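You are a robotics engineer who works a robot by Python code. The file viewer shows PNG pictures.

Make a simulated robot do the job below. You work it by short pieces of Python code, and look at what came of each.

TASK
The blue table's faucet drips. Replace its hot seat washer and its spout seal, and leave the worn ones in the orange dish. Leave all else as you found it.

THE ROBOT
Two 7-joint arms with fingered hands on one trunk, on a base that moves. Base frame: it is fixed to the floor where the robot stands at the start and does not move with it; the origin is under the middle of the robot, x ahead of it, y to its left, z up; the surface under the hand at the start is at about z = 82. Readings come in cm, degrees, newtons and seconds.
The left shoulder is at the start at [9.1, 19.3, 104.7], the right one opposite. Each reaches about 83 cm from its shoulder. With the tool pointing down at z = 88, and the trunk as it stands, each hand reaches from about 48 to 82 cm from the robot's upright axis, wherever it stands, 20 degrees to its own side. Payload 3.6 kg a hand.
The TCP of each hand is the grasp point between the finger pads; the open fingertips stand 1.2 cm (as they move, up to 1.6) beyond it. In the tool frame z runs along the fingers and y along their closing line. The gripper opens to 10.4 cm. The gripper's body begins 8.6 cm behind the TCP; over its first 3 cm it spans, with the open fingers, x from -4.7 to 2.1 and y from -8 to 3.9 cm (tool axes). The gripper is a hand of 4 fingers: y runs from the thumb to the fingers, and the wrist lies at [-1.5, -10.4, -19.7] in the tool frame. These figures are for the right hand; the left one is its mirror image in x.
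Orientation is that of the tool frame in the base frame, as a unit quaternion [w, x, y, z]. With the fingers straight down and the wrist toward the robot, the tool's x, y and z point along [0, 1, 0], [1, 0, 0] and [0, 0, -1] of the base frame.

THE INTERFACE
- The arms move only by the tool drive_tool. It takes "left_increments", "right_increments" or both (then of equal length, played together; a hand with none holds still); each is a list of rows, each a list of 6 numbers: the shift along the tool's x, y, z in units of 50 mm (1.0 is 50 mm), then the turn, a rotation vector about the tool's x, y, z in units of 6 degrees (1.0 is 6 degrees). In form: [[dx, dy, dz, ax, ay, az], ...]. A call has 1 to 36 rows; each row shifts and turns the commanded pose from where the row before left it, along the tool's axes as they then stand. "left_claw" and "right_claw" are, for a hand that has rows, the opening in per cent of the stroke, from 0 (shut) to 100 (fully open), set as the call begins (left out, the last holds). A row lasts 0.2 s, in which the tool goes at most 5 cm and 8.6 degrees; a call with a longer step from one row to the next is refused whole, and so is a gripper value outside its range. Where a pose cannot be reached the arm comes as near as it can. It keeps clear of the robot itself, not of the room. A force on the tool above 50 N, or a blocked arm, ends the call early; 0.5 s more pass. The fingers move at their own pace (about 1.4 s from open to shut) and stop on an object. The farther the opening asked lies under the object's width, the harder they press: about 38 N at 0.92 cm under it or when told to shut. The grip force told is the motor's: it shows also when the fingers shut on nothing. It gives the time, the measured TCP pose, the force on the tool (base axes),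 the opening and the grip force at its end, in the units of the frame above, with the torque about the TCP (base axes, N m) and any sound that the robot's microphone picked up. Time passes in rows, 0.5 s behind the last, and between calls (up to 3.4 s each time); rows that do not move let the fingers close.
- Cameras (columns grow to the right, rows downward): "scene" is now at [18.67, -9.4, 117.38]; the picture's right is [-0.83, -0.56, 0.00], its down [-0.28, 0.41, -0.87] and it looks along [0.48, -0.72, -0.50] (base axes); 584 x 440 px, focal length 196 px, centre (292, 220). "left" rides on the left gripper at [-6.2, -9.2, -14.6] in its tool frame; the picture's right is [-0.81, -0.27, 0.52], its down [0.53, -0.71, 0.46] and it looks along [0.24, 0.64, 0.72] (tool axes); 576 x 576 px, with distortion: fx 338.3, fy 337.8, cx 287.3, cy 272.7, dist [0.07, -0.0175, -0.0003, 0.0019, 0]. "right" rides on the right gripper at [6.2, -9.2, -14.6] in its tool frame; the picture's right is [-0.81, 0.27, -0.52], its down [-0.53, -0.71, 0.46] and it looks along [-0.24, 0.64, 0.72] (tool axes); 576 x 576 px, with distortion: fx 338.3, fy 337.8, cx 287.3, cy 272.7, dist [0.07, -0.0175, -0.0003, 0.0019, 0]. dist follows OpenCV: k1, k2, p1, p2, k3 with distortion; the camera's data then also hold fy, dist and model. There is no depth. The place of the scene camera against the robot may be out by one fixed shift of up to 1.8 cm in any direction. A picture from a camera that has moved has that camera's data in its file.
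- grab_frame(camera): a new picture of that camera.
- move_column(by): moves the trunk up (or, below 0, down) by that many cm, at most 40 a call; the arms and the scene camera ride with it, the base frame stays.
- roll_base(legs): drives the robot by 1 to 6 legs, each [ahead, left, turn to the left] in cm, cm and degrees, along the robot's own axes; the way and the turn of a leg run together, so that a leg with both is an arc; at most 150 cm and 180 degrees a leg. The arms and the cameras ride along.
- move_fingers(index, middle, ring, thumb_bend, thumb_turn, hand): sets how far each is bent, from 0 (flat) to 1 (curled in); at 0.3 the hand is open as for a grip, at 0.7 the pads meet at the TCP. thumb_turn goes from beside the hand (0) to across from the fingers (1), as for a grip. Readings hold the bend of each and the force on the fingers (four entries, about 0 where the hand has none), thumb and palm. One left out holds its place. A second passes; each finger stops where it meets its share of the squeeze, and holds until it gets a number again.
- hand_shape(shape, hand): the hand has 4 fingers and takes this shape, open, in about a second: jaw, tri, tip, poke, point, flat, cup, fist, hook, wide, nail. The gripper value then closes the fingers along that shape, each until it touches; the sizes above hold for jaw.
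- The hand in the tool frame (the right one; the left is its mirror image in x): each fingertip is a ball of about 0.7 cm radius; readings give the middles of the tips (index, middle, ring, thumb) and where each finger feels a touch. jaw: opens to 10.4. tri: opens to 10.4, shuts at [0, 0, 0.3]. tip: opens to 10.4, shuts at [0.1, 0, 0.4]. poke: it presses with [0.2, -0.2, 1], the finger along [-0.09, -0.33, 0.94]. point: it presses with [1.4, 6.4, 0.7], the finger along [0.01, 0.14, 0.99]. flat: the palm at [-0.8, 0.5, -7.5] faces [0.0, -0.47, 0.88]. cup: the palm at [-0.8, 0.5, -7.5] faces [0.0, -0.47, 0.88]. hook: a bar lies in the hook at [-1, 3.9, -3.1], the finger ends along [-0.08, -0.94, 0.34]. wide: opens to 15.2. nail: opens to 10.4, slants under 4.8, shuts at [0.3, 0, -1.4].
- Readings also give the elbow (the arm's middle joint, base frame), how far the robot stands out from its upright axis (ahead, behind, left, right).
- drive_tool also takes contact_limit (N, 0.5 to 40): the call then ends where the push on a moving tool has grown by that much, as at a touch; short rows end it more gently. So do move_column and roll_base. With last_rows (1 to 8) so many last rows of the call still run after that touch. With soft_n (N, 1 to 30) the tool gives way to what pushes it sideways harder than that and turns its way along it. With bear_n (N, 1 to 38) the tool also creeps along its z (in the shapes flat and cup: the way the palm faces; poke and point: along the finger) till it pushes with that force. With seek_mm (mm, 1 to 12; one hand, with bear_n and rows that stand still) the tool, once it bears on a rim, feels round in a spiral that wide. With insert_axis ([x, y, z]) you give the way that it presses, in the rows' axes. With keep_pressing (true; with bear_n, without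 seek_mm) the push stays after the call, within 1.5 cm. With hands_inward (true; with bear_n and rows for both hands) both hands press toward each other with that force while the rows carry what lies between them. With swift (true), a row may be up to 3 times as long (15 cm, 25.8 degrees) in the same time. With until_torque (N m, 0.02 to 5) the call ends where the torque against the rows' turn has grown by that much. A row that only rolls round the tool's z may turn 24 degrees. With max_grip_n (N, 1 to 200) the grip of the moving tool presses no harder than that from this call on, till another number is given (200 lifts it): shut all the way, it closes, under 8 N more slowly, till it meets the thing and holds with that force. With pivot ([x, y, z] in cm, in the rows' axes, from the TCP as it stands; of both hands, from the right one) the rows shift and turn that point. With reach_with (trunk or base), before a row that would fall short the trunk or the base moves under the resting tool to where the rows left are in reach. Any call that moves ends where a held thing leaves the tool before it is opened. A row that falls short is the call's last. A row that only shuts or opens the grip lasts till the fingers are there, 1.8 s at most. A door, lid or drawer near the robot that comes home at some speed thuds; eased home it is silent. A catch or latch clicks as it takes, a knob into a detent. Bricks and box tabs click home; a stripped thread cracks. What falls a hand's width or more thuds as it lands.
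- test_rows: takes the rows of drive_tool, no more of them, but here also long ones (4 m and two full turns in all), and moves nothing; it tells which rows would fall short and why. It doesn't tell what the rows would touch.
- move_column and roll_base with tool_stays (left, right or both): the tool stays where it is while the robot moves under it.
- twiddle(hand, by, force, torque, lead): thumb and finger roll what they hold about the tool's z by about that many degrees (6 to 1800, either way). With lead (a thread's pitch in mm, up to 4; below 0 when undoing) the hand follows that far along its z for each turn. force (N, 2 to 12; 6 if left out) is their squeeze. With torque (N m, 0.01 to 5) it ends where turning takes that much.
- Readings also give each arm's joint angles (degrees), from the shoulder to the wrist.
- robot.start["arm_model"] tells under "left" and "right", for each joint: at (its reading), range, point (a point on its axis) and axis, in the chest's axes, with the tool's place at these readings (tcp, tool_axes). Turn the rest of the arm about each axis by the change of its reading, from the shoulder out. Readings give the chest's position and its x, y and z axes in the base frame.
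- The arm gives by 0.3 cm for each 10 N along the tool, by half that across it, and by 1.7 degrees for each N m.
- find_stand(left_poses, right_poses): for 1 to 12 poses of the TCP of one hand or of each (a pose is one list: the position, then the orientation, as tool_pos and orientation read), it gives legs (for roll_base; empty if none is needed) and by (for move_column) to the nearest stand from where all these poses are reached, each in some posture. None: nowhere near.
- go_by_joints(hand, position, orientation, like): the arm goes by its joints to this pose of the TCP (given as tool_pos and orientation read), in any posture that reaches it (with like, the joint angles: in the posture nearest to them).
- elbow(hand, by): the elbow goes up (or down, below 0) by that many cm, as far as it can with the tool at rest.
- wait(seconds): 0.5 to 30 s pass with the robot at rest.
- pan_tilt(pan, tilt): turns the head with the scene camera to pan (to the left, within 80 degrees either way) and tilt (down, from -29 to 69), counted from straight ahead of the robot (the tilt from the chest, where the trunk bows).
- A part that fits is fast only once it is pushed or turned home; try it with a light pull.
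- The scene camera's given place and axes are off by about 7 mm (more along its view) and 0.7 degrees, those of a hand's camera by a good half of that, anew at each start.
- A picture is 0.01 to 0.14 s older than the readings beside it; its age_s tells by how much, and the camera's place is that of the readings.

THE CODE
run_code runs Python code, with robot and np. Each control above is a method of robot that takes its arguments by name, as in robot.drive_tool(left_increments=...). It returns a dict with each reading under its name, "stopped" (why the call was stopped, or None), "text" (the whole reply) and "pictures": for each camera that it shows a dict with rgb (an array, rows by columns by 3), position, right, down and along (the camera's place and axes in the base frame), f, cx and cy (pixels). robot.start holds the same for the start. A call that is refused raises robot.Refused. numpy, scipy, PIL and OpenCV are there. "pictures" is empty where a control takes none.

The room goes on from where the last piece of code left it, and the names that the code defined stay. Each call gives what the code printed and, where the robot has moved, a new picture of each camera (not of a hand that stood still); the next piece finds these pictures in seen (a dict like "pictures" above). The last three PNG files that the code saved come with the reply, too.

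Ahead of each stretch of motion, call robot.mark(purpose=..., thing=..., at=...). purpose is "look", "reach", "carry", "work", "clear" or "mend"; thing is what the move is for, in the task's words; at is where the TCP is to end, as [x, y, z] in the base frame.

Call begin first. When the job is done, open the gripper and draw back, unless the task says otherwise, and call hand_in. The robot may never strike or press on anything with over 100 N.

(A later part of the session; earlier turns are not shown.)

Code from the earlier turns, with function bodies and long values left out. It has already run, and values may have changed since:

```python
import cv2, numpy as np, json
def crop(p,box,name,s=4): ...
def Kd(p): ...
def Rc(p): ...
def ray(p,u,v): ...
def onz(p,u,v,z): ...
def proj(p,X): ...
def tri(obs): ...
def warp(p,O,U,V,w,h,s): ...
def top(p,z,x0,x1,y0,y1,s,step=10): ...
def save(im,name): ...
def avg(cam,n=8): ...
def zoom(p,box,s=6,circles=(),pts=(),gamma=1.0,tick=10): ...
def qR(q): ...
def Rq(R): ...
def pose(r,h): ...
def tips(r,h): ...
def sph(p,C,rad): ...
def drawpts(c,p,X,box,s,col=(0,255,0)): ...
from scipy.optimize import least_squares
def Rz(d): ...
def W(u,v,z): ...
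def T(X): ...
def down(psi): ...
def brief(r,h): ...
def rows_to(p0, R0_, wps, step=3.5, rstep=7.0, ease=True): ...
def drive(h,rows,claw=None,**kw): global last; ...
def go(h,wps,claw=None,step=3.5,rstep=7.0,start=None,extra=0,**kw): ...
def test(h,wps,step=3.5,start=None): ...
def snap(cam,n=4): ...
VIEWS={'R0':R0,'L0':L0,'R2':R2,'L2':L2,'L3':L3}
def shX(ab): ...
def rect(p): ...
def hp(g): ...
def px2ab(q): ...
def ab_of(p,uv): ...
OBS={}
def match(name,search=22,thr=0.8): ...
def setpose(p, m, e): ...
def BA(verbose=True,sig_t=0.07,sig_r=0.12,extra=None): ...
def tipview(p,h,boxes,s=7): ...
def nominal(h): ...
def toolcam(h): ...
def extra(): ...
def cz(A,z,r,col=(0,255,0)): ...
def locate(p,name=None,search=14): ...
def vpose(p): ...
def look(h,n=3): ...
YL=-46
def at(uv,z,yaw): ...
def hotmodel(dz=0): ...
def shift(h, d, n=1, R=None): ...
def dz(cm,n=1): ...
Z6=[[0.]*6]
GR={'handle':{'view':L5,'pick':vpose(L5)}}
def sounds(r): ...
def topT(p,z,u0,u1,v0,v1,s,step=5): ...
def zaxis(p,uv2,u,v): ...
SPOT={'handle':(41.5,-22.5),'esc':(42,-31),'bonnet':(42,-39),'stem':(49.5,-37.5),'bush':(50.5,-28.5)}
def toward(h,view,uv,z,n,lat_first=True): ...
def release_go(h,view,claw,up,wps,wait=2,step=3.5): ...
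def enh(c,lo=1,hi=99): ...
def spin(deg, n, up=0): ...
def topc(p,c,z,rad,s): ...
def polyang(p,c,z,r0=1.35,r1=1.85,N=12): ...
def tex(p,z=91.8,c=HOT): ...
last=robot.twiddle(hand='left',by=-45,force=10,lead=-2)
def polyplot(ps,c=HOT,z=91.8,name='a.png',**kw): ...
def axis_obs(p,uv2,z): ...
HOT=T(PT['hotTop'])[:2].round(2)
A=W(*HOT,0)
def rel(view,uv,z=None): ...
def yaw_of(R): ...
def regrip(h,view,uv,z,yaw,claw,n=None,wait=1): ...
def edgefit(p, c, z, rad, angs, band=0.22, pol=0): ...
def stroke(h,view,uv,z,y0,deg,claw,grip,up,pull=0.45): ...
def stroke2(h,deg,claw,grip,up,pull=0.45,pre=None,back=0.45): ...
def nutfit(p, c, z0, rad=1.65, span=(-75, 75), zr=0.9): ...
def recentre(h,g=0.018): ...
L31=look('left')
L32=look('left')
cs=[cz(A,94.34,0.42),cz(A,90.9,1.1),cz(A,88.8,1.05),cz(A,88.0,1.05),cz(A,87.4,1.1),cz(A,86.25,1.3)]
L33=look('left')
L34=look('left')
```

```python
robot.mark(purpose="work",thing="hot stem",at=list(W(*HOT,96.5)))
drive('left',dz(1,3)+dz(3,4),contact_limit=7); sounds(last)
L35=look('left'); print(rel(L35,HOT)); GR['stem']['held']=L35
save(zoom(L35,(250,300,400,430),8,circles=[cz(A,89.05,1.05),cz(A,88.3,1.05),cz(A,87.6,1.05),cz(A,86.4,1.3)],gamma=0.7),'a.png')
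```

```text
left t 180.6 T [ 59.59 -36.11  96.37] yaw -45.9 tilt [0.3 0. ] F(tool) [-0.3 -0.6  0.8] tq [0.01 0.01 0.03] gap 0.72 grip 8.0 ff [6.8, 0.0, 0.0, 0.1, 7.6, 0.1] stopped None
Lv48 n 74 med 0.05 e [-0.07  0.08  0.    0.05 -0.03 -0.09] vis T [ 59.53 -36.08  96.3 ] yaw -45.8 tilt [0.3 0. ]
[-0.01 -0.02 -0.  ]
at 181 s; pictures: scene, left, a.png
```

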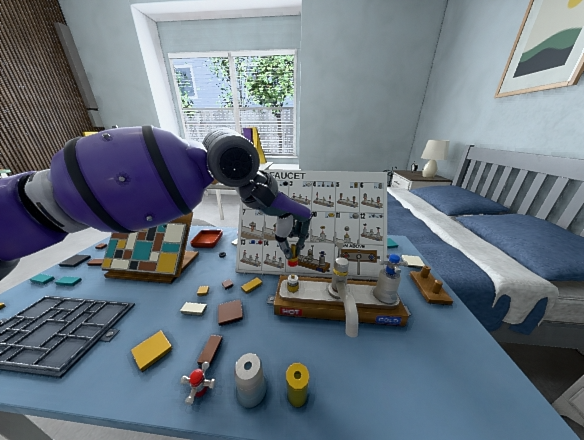

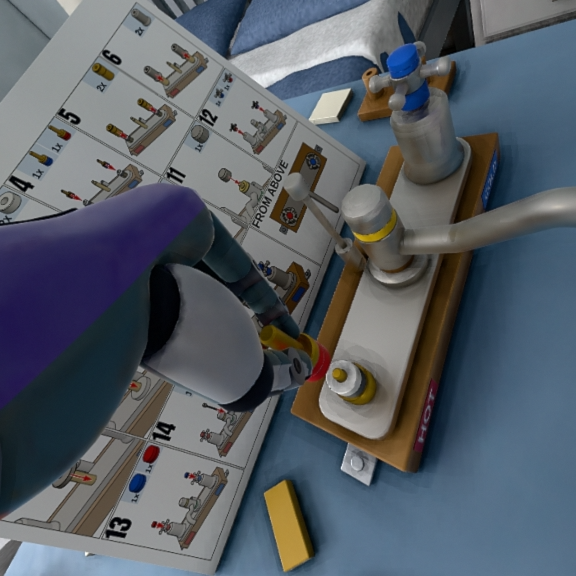

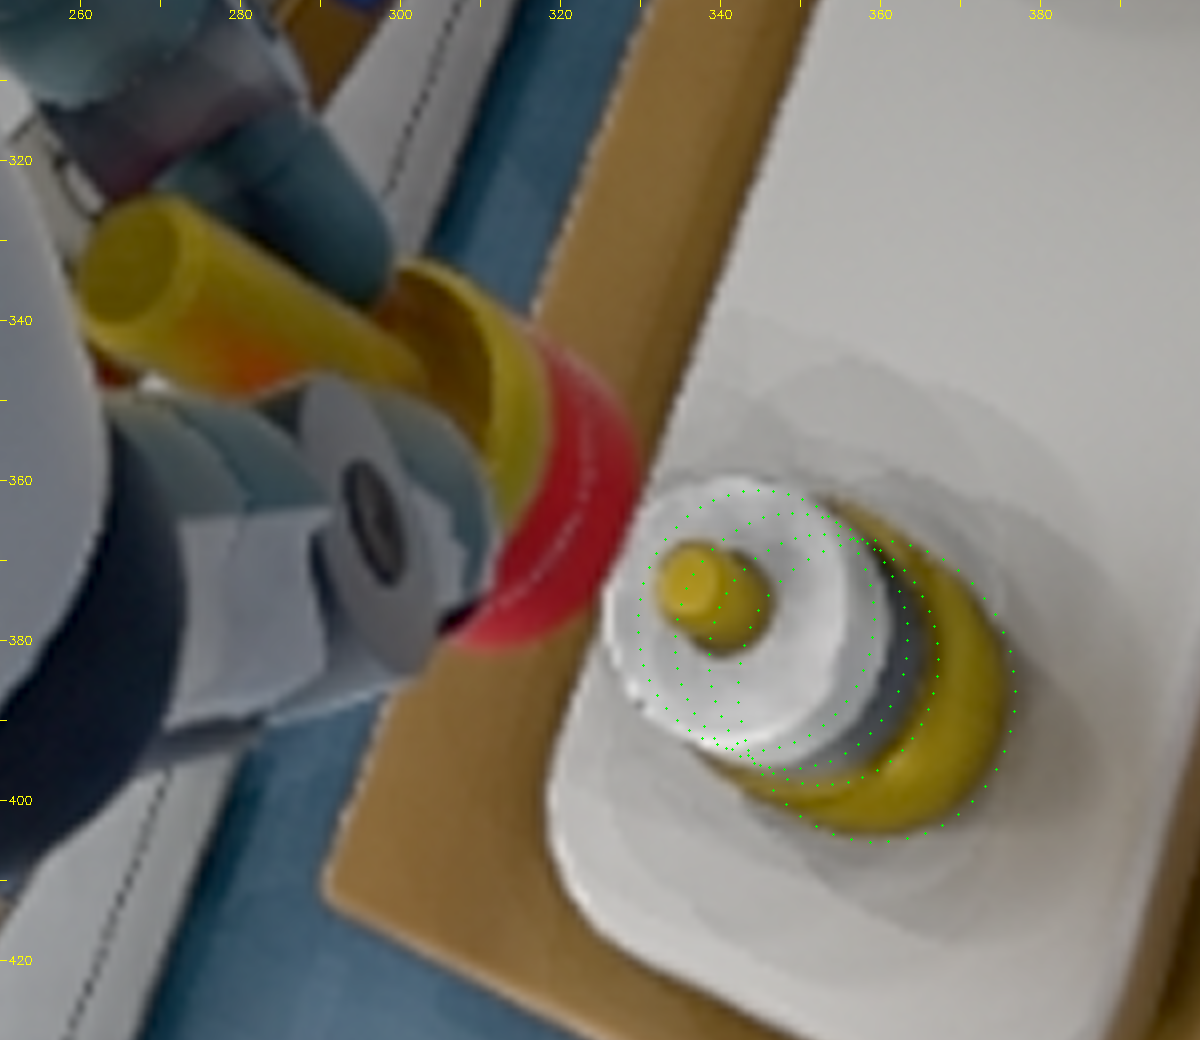

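```python
s_=SPOT['stem']
robot.mark(purpose="carry",thing="hot stem",at=list(W(*s_,85.3)))
go('left',[at((52,-37.2),95,YL),at(s_,90,YL),at(s_,86.3,YL)],start=vpose(L35),step=3)
drive('left',dz(-1.8,10),contact_limit=2); sounds(last)
L36=look('left'); GR['stem']['put']=L36
save(zoom(L36,(250,300,400,430),6,gamma=0.7),'a.png')
```

```text
left t 182.4 T [ 49.36 -37.75  86.45] yaw -46.3 tilt [ 0.1 -0.1] F(tool) [-0.9 -0.6  0.7] tq [-0.    0.02 -0.02] gap 0.72 grip 8.3 ff [6.6, 0.0, 0.0, 0.1, 7.5, 0.0] stopped None
left t 185.0 T [ 49.53 -37.51  85.01] yaw -46.3 tilt [ 0.1 -0.1] F(tool) [ 0.7 -0.5 -1.3] tq [-0.02  0.01  0.  ] gap 0.72 grip 7.5 ff [7.2, 0.1, 0.0, 0.0, 8.3, 0.0] stopped stopped in row 10 (left hand): the force on the tool changed by as much as was asked; the commanded pose now lies on the row's line, as far along as the tool got
Lv49 n 20 med 0.08 e [ 0.1   0.06 -0.    0.    0.02 -0.02] vis T [ 49.51 -37.44  85.06] yaw -46.2 tilt [ 0.1 -0. ]
at 185 s; pictures: scene, left, a.png
```

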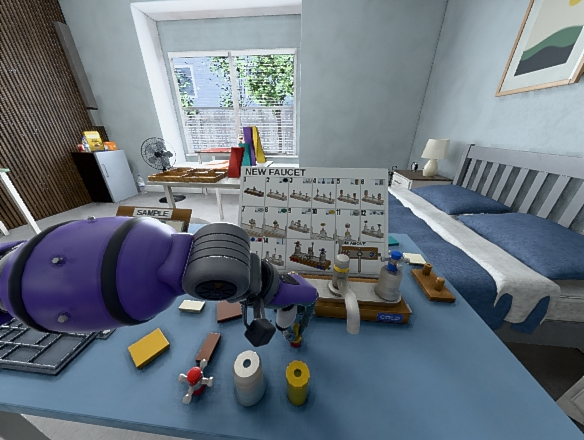

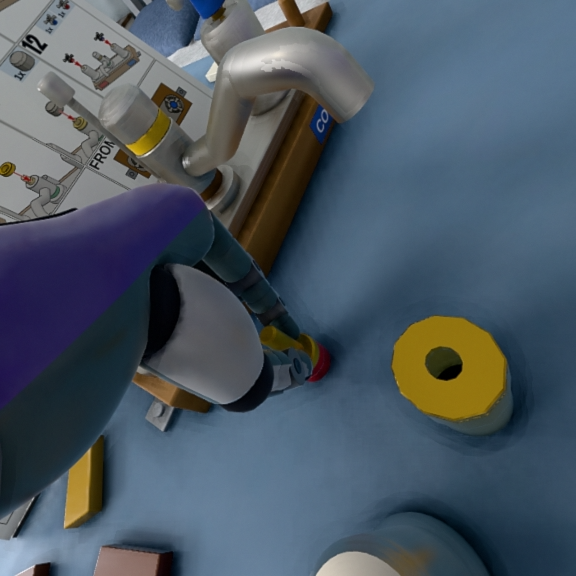

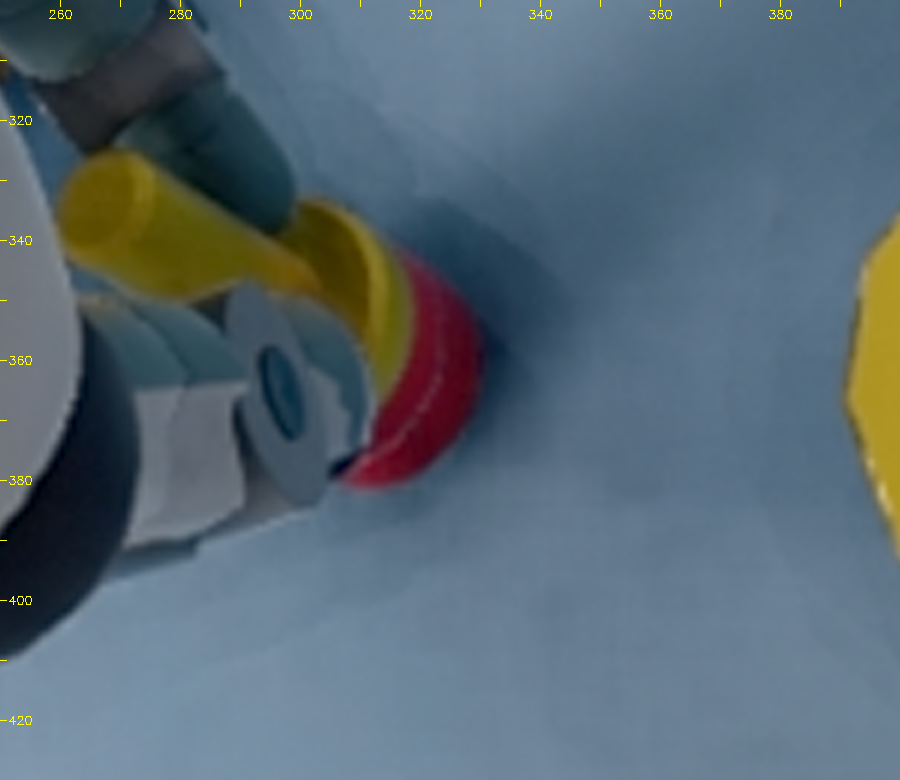

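```python
robot.mark(purpose="reach",thing="hot side's white disc",at=list(W(*HOT,89.6)))
release_go('left',L36,32,4.5,[at((55,-36.7),93.5,YL),at(HOT,93.5,YL),at(HOT,92.0,YL)],step=2.5)
L37=look('left',6); print(rel(L37,HOT))
cs=[cz(A,90.2,0.3),cz(A,89.4,1.05),cz(A,88.5,1.1),cz(A,87.8,1.1),cz(A,86.4,1.3)]
save(zoom(L37,(280,325,370,405),13,circles=cs,gamma=0.7),'a.png')
```

```text
left t 188.7 T [ 59.54 -35.93  91.83] yaw -45.8 tilt [ 0.1 -0.1] F(tool) [ 0.3 -0.2 -0. ] tq [ 0.01 -0.03 -0.01] gap 3.38 grip 0.0 ff [0.1, 0.1, 0.0, 0.1, 0.0, 0.1] stopped None
Lv50 n 55 med 0.04 e [-0.04  0.04 -0.02 -0.02  0.09  0.11] vis T [ 59.49 -35.91  91.86] yaw -45.8 tilt [-0.1 -0. ]
[-0.11  0.12  0.  ]
at 189 s; pictures: scene, left, a.png
```

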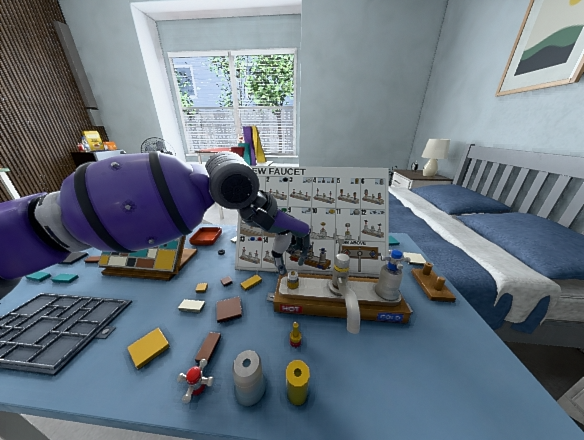

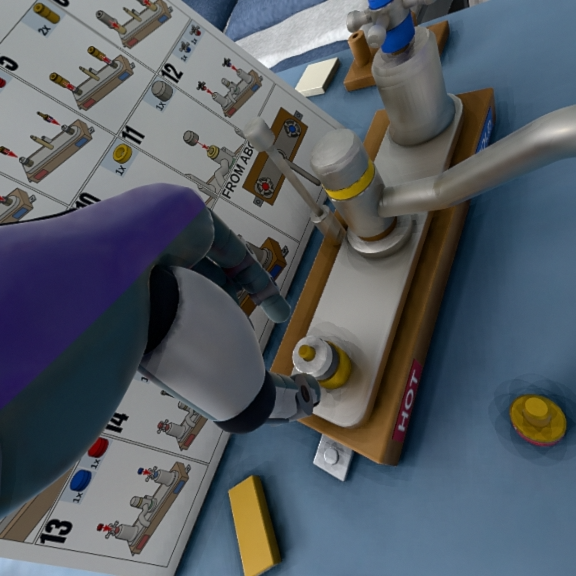

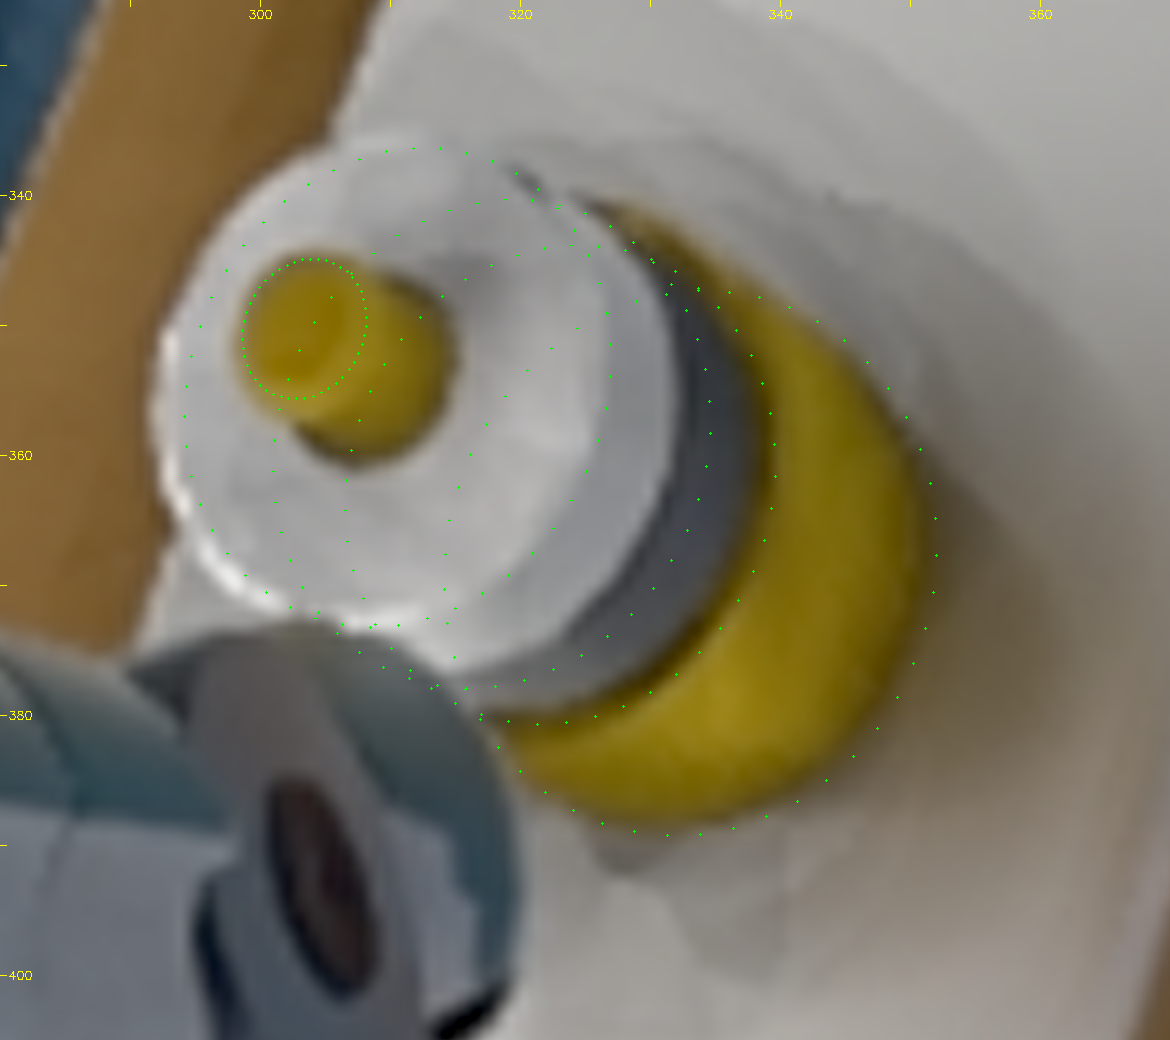

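```python
drive('left',shift('left',[0.0,-0.07,-0.75],1)+dz(-1.5,2),contact_limit=3)
L38=look('left'); print(rel(L38,HOT,89.5))
```

```text
left t 190.1 T [ 59.5  -36.2   89.53] yaw -45.8 tilt [ 0.1 -0.1] F(tool) [-0.   0.4  0. ] tq [0. 0. 0.] gap 3.38 grip 0.0 ff [0.1, 0.0, 0.1, 0.0, 0.0, 0.0] stopped None
Lv51 n 46 med 0.07 e [ 0.   -0.08  0.11  0.11  0.01  0.1 ] vis T [ 59.4  -36.09  89.63] yaw -45.8 tilt [ 0.  -0.1]
[0.08 0.06 0.13]
at 190 s; pictures: scene, left
```

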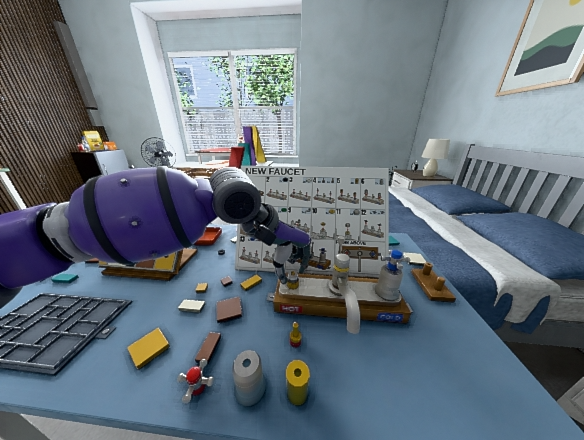

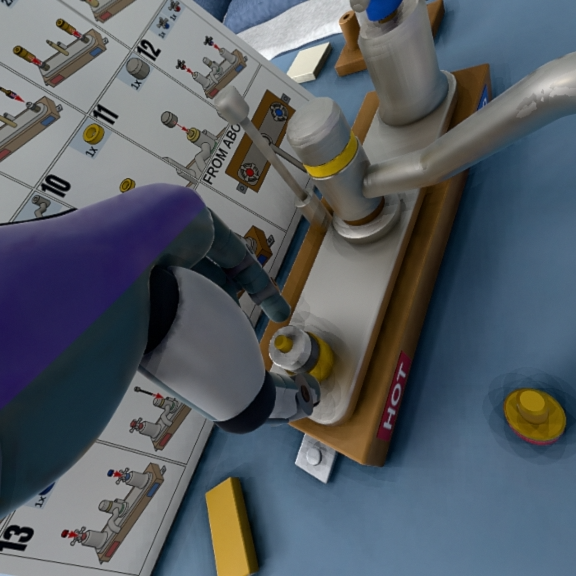

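```python
drive('left',Z6*2,claw=0,max_grip_n=6); print(last['left_fingertips'],last.get('left_touch'))
L39=look('left'); print(rel(L39,HOT,89.5)); GR['bush']={'view':L39}
if last['left_finger forces'][0]>3 and last['left_finger forces'][4]>3:
    robot.mark(purpose="work",thing="hot side's white disc",at=list(W(*HOT,92.6)))
    drive('left',dz(1,3)+dz(2,3),contact_limit=4); sounds(last)
L40=look('left'); GR['bush']['held']=L40
save(np.hstack([zoom(L39,(255,310,365,410),6,gamma=0.7),zoom(L40,(255,310,365,410),6,gamma=0.7)]),'a.png')
```

```text
left t 191.8 T [ 59.51 -36.19  89.53] yaw -45.8 tilt [ 0.1 -0.1] F(tool) [-0.4 -0.5 -0.3] tq [ 0.01 -0.01 -0.  ] gap 1.81 grip 5.9 ff [5.1, 0.0, 0.0, 0.0, 5.2, 0.1] stopped None
[[0.01, 1.59, 0.29], [0.88, -0.42, -5.4], [2.53, -0.72, -6.18], [-0.04, -1.59, 0.32]] [[-0.04, 1.12, 0.45], None, None, [-0.09, -1.06, 0.36]]
Lv52 n 46 med 0.06 e [ 0.01 -0.07  0.11  0.11  0.01  0.1 ] vis T [ 59.41 -36.08  89.62] yaw -45.8 tilt [ 0.1 -0.1]
[0.07 0.05 0.12]
left t 193.7 T [ 59.48 -36.21  92.63] yaw -45.8 tilt [ 0.1 -0.1] F(tool) [-1.   0.   0.3] tq [ 0.01  0.01 -0.01] gap 1.8 grip 6.0 ff [5.2, 0.0, 0.1, 0.1, 5.3, 0.1] stopped None
Lv53 n 64 med 0.04 e [ 0.02 -0.05 -0.02 -0.   -0.03  0.03] vis T [ 59.46 -36.25  92.69] yaw -45.8 tilt [-0. -0.]
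at 194 s; pictures: scene, left, a.png
```

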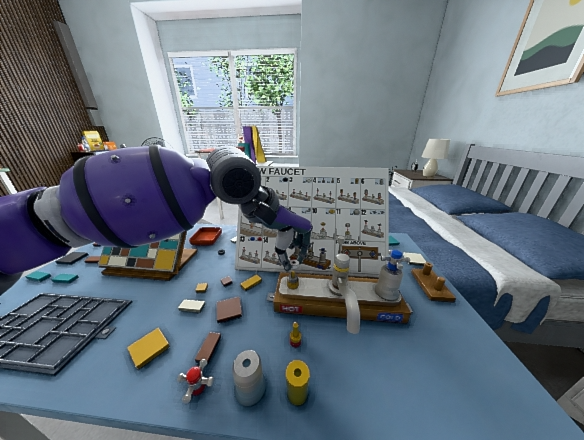

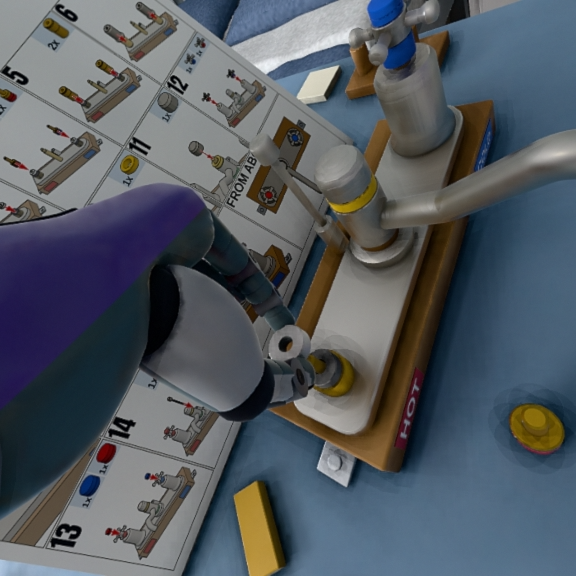

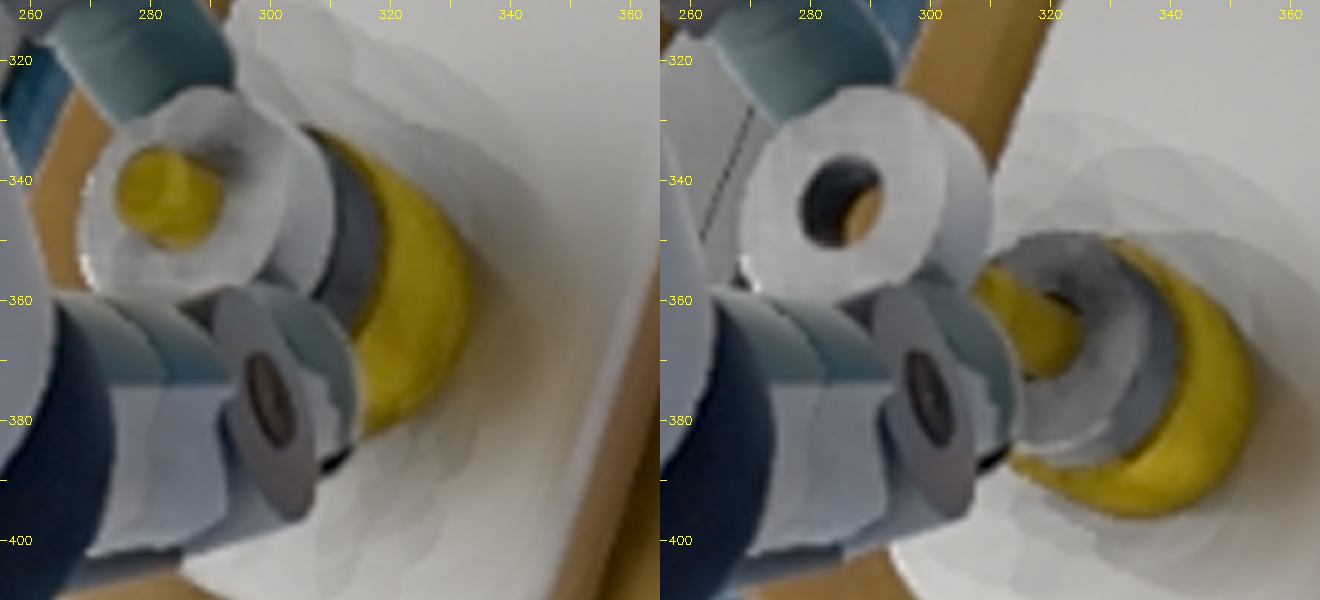

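```python
s_=SPOT['bush']
robot.mark(purpose="carry",thing="hot side's white disc",at=list(W(*s_,83)))
go('left',[at((54,-31),92,YL),at(s_,88,YL),at(s_,84.0,YL)],start=vpose(L40),step=3)
drive('left',dz(-1.6,9),contact_limit=2); sounds(last); print(last['left_fingertips'],last.get('left_touch'))
L41=look('left'); GR['bush']['put']=L41
save(zoom(L41,(255,310,365,410),6,gamma=0.7),'a.png')
```

```text
left t 195.7 T [ 50.31 -28.36  83.82] yaw -46.4 tilt [-0.3 -0.2] F(tool) [-0.8 -0.1 -0.2] tq [0.   0.   0.03] gap 1.8 grip 6.0 ff [5.2, 0.0, 0.1, 0.0, 5.1, 0.0] stopped None
left t 197.6 T [ 50.28 -28.36  83.18] yaw -46.4 tilt [-0.3 -0.2] F(tool) [ 0.3  0.4 -0.2] tq [-0.01 -0.01  0.02] gap 1.97 grip 6.2 ff [5.4, 0.0, 0.0, 0.0, 5.4, 0.0] stopped stopped in row 7 (left hand): the force on the tool changed by as much as was asked; the commanded pose now lies on the row's line, as far along as the tool got
[[-0.11, 1.51, 0.24], [0.85, -0.33, -5.83], [2.51, -0.42, -6.62], [0.06, -1.72, 0.3]] [[-0.01, 0.95, 0.4], None, None, [-0.15, -1.22, 0.36]]
Lv54 n 26 med 0.09 e [ 0.03 -0.02 -0.01  0.02 -0.04  0.03] vis T [ 50.37 -28.41  83.23] yaw -46.2 tilt [-0.3 -0.1]
at 198 s; pictures: scene, left, a.png
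```

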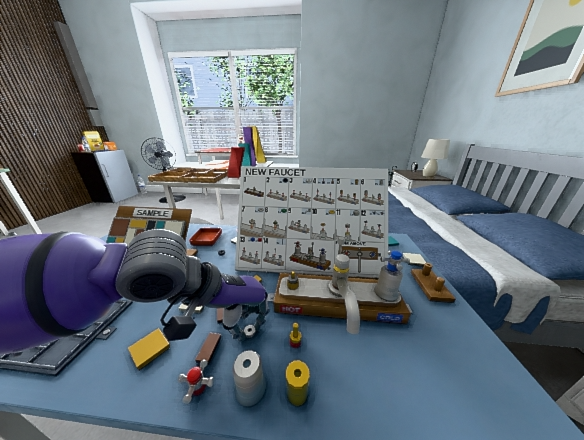

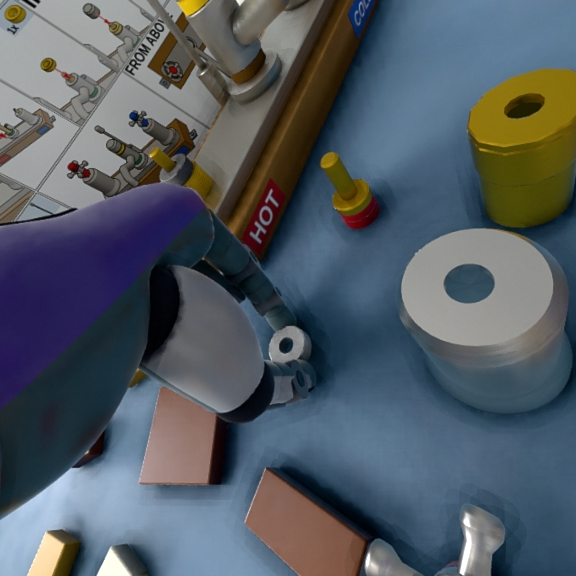

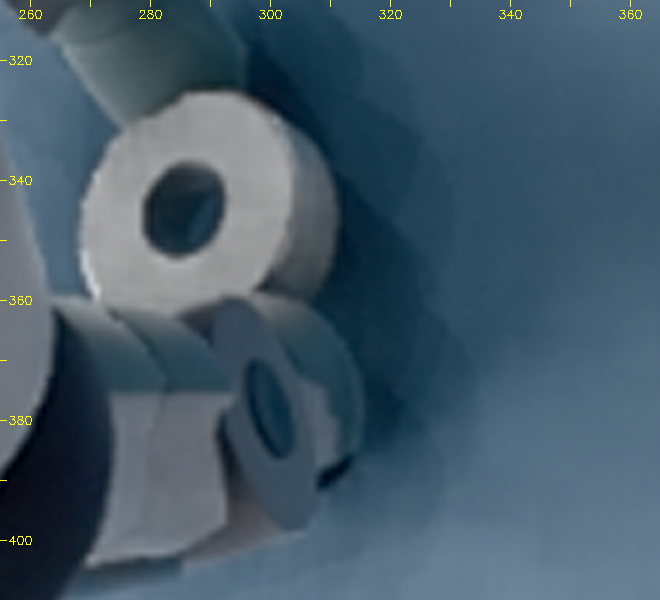

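```python
robot.mark(purpose="reach",thing="worn hot seat washer",at=list(W(*HOT,89.0)))
release_go('left',L41,32,3.5,[at((55,-32.5),92.5,YL),at(HOT,93,YL),at(HOT,91.2,YL)],step=2.5)
L42=look('left',6); print(rel(L42,HOT))
cs=[cz(A,90.25,0.3),cz(A,88.75,1.05),cz(A,88.0,1.08),cz(A,86.4,1.25)]
save(zoom(L42,(280,325,370,405),13,circles=cs,gamma=0.7),'a.png')
```

```text
left t 201.2 T [ 59.73 -35.97  91.27] yaw -45.9 tilt [ 0.1 -0.2] F(tool) [ 1.1 -0.1  0.3] tq [-0.01  0.03  0.  ] gap 3.49 grip 0.0 ff [0.0, 0.0, 0.0, 0.0, 0.0, 0.0] stopped None
Lv55 n 53 med 0.05 e [ 0.02  0.13  0.03 -0.03  0.08  0.02] vis T [ 59.72 -35.98  91.2 ] yaw -45.8 tilt [ 0.2 -0. ]
[-0.22 -0.09 -0.  ]
at 201 s; pictures: scene, left, a.png
```

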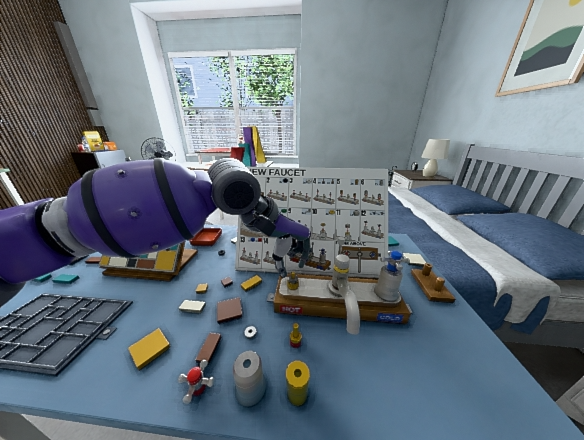

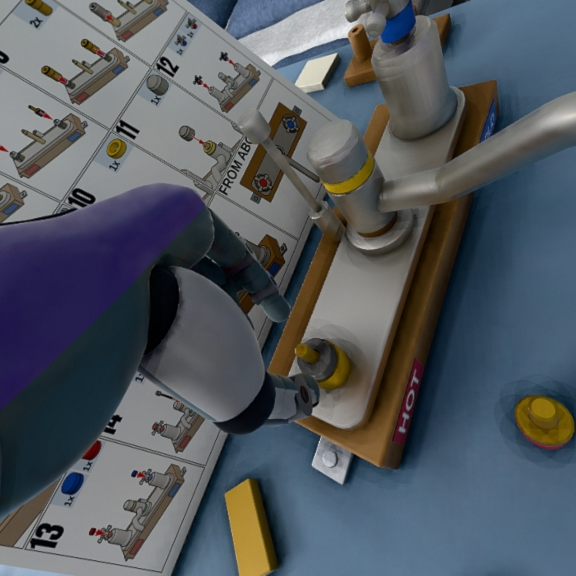

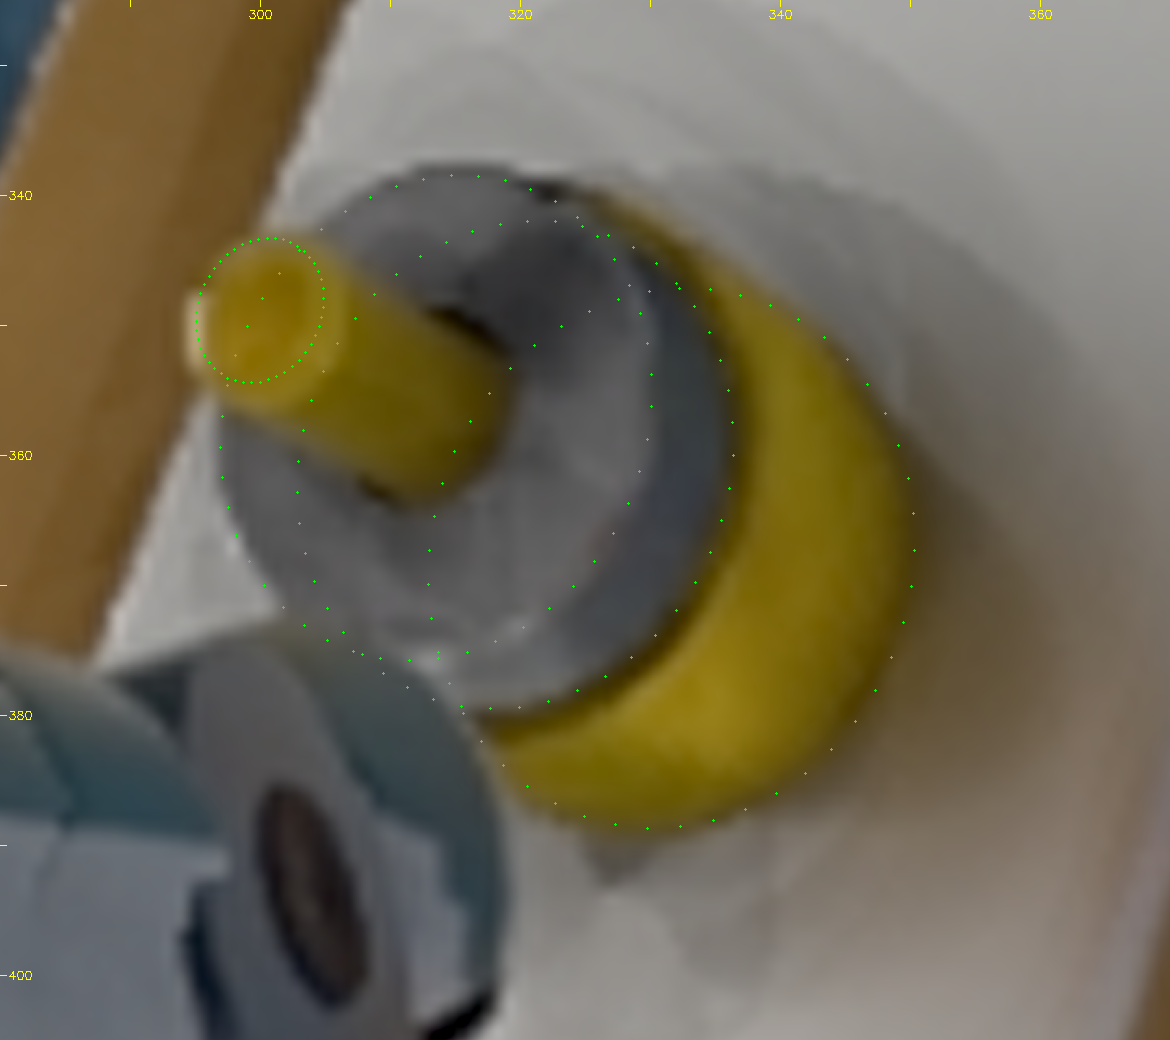

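```python
drive('left',shift('left',[-0.13,0.0,-0.7],1)+dz(-1.35,2),contact_limit=3)
L43=look('left'); print(rel(L43,HOT,88.75))
drive('left',Z6*2,claw=0,max_grip_n=6); print(last['left_fingertips'],last.get('left_touch'))
L44=look('left'); print(rel(L44,HOT,88.75))
if last['left_finger forces'][0]>3 and last['left_finger forces'][4]>3:
    robot.mark(purpose="work",thing="worn hot seat washer",at=list(W(*HOT,92.6)))
    drive('left',dz(1,3)+dz(2.5,3),contact_limit=4); sounds(last); print(last['left_fingertips'],last.get('left_touch'))
L45=look('left')
save(np.hstack([zoom(L44,(255,310,365,410),6,gamma=0.7),zoom(L45,(255,310,365,410),6,gamma=0.7)]),'a.png')
```

```text
left t 202.5 T [ 59.59 -36.28  89.13] yaw -45.9 tilt [ 0.2 -0.2] F(tool) [-0.2  1.2 -0.6] tq [ 0.04 -0.01  0.01] gap 3.49 grip 0.1 ff [0.1, 0.0, 0.0, 0.0, 0.0, 0.0] stopped None
Lv56 n 42 med 0.07 e [ 0.11 -0.06  0.05  0.03  0.06  0.07] vis T [ 59.51 -36.15  89.2 ] yaw -45.9 tilt [ 0.3 -0.1]
[ 0.05 -0.07  0.45]
left t 204.0 T [ 59.59 -36.27  89.11] yaw -45.9 tilt [ 0.2 -0.2] F(tool) [ 1.1 -0.6 -0.4] tq [ 0.01  0.02 -0.03] gap 1.86 grip 5.7 ff [4.7, 0.1, 0.1, 0.0, 4.8, 0.0] stopped None
[[-0.02, 1.53, 0.39], [0.91, -0.4, -4.99], [2.46, -0.67, -5.85], [-0.05, -1.73, 0.33]] [[-0.03, 0.98, 0.4], None, None, [0.05, -1.07, 0.45]]
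Lv57 n 42 med 0.07 e [ 0.11 -0.05  0.05  0.03  0.07  0.07] vis T [ 59.52 -36.14  89.16] yaw -45.8 tilt [ 0.3 -0.1]
[ 0.03 -0.06  0.41]
left t 206.2 T [ 59.42 -36.21  92.32] yaw -45.9 tilt [ 0.2 -0.2] F(tool) [ 0.   0.1 -0.1] tq [ 0.01 -0.    0.01] gap 0.58 grip 0.0 ff [0.0, 0.0, 0.1, 0.0, 0.0, 0.0] stopped stopped in row 6 (left hand): the held thing left the tool; the commanded pose is now the measured one
[[-0.08, 1.02, 0.43], [0.78, -0.44, -4.64], [2.5, -0.7, -5.62], [0.03, -0.97, 0.25]] None
Lv58 n 62 med 0.05 e [-0.01  0.01 -0.04  0.06  0.02 -0.  ] vis T [ 59.44 -36.08  92.28] yaw -45.8 tilt [ 0.2 -0.1]
at 207 s; pictures: scene, left, a.png
```

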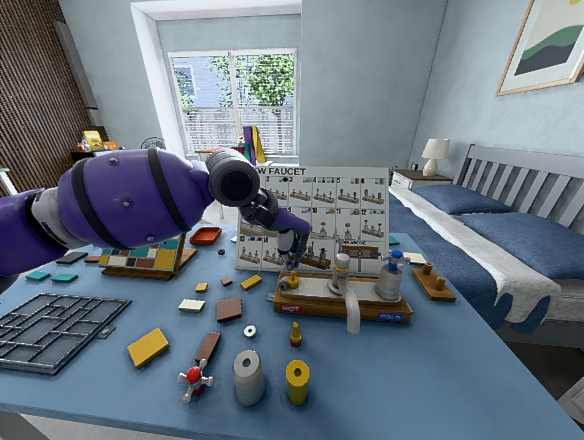

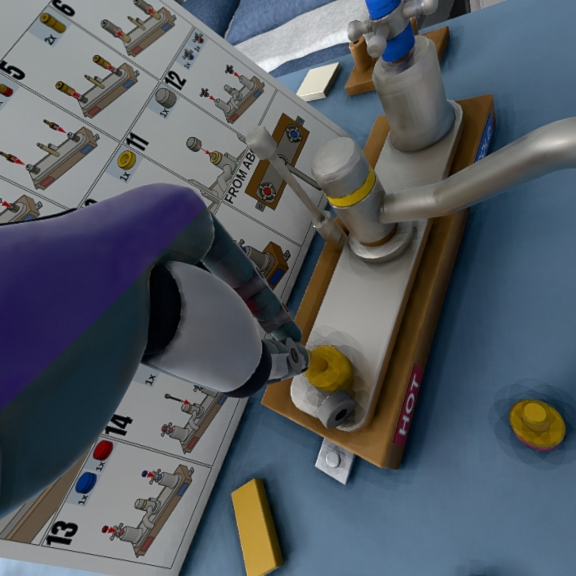

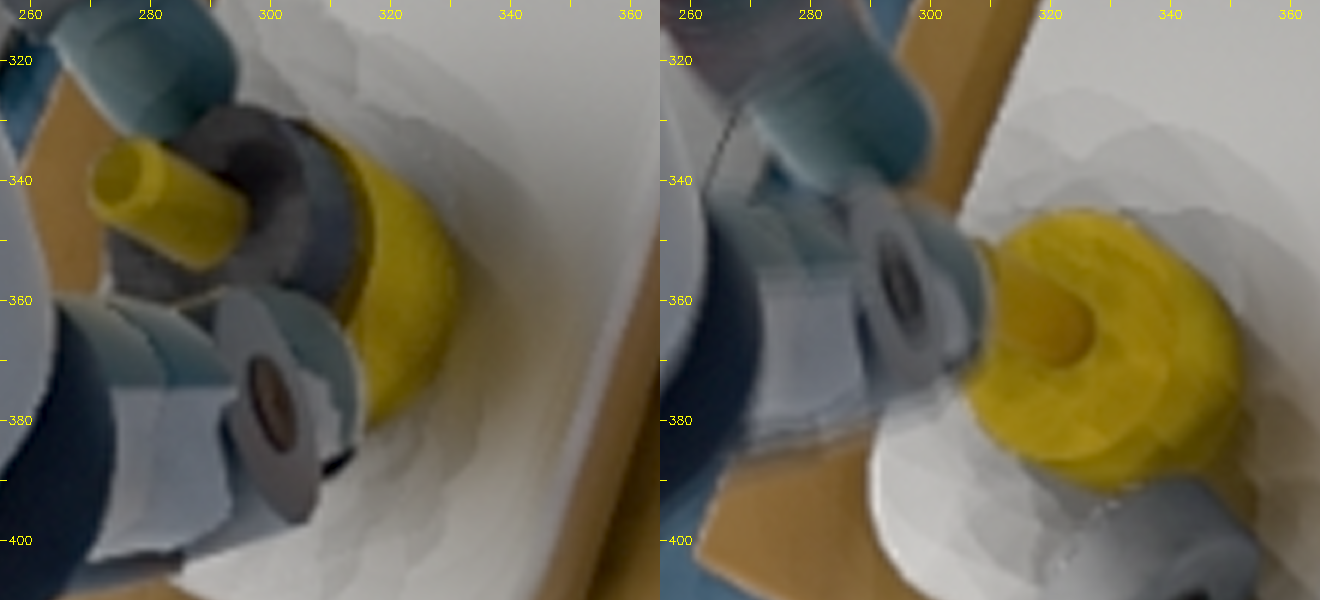

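```python
VIEWS.pop('Lv58'); OBS.pop('Lv58')
L45=look('left',6); S5=snap('scene',6)
save(L45['rgb'],'a.png'); save(zoom(L45,(270,330,400,480),7,gamma=0.7),'b.png'); save(zoom(S5,(180,230,380,420),6,gamma=0.8),'c.png')
```

```text
Lv58 n 63 med 0.05 e [-0.01 -0.   -0.05  0.04  0.03 -0.  ] vis T [ 59.44 -36.08  92.29] yaw -45.8 tilt [ 0.2 -0.1]
at 207 s; pictures: a.png, b.png, c.png
```

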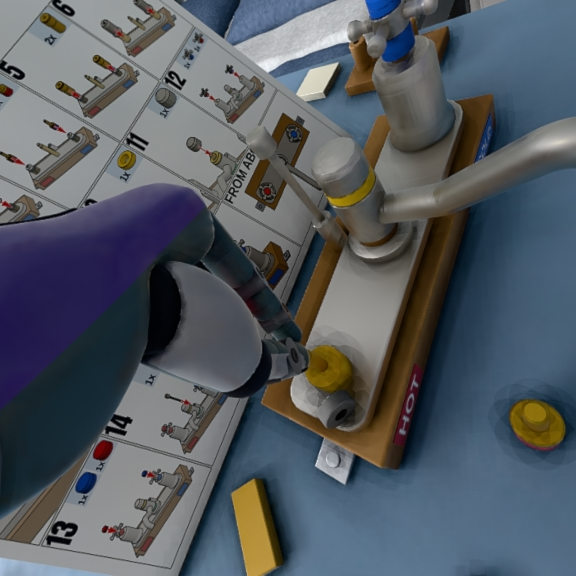

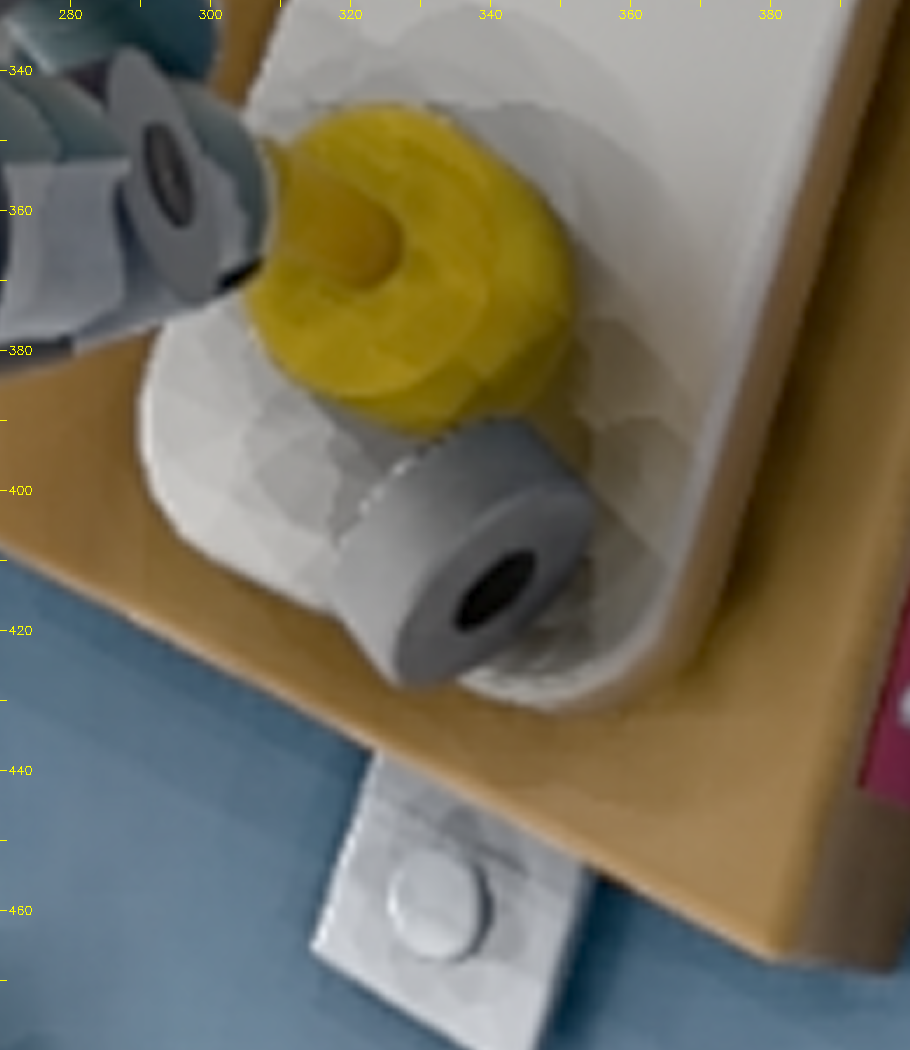

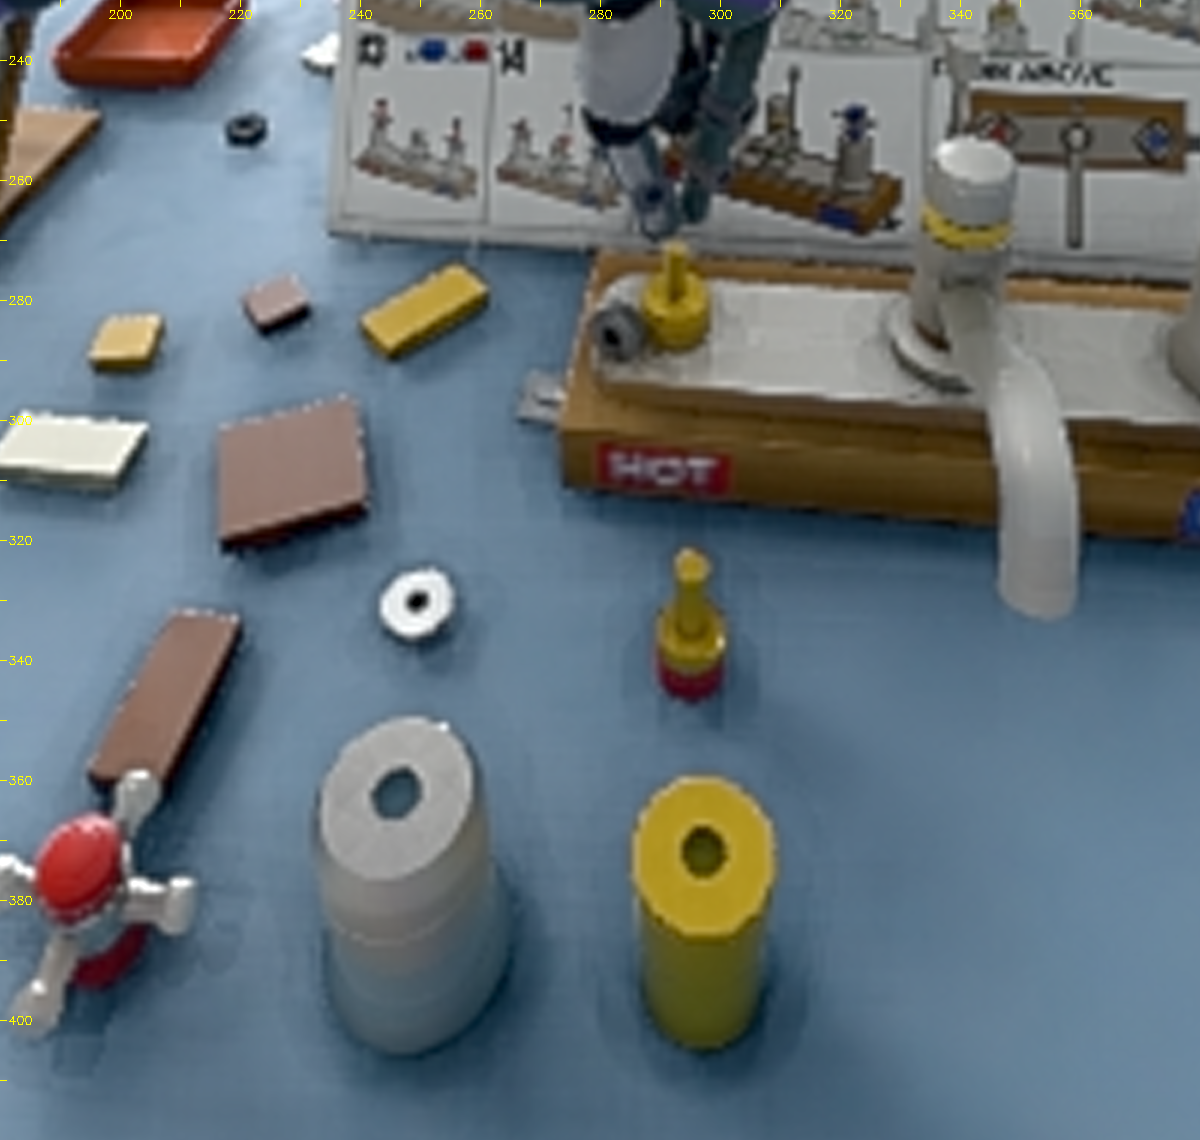

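```python
def ring3(C,n,rad,N=40):
    n=np.array(n,float); n/=np.linalg.norm(n); a=np.cross(n,[0.01,0.02,1.] if abs(n[2])<0.9 else [1.,0,0]); a/=np.linalg.norm(a); b=np.cross(n,a)
    t=np.linspace(0,2*np.pi,N,endpoint=False); return C+rad*(np.cos(t)[:,None]*a+np.sin(t)[:,None]*b)
def cdist(p,X,pts):
    q=proj(p,X); return np.array([np.linalg.norm(q-np.array(t),axis=1).min() for t in pts])
cv_=lambda x,y:(270+x/7,330+y/7)
front=[cv_(*t) for t in [(398,650),(412,686),(460,675),(530,615),(583,550),(590,510),(560,484),(500,508),(435,570)]]
back=[cv_(*t) for t in [(328,580),(340,540),(395,468),(460,425),(510,418)]]
def wm(x):
    n=W(np.cos(np.radians(x[2])),np.sin(np.radians(x[2])),0); C=W(x[0],x[1],x[3]); return C,n
def f(x):
    C,n=wm(x); return np.concatenate([cdist(L45,ring3(C+n*x[4]/2,n,x[5],600),front),cdist(L45,ring3(C-n*x[4]/2,n,x[5],600),back),[(x[3]-86.4-x[5])*30,(x[5]-1.08)*10]])
sol=least_squares(f,[58.9,-33.9,140,87.48,0.8,1.08],diff_step=1e-3); print(sol.x.round(2),sol.fun.round(1)); WW=sol.x
C,n=wm(sol.x); b=(270,330,400,480); c=zoom(L45,b,7,gamma=0.7)
for sgn in(1,-1): drawpts(c,L45,ring3(C+sgn*n*sol.x[4]/2,n,sol.x[5]),b,7)
drawpts(c,L45,ring3(W(*HOT,88.0),[0,0,1],1.25),b,7,(255,0,0))
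save(c,'a.png')
d=HOT-sol.x[:2]; a=np.radians(sol.x[2]); print('boss along axis, across',d@[np.cos(a),np.sin(a)],d@[-np.sin(a),np.cos(a)])
```

```text
[ 58.13 -34.09 155.43  87.44   0.78   1.03] [ 0.6  0.   0.2  0.9  0.1  0.1  0.2  0.2  0.1  0.6  0.4  0.2  0.2  0.1
  0.  -0.5]
boss along axis, across -2.0710463484350394 1.2343391002357567
at 207 s; pictures: a.png
```

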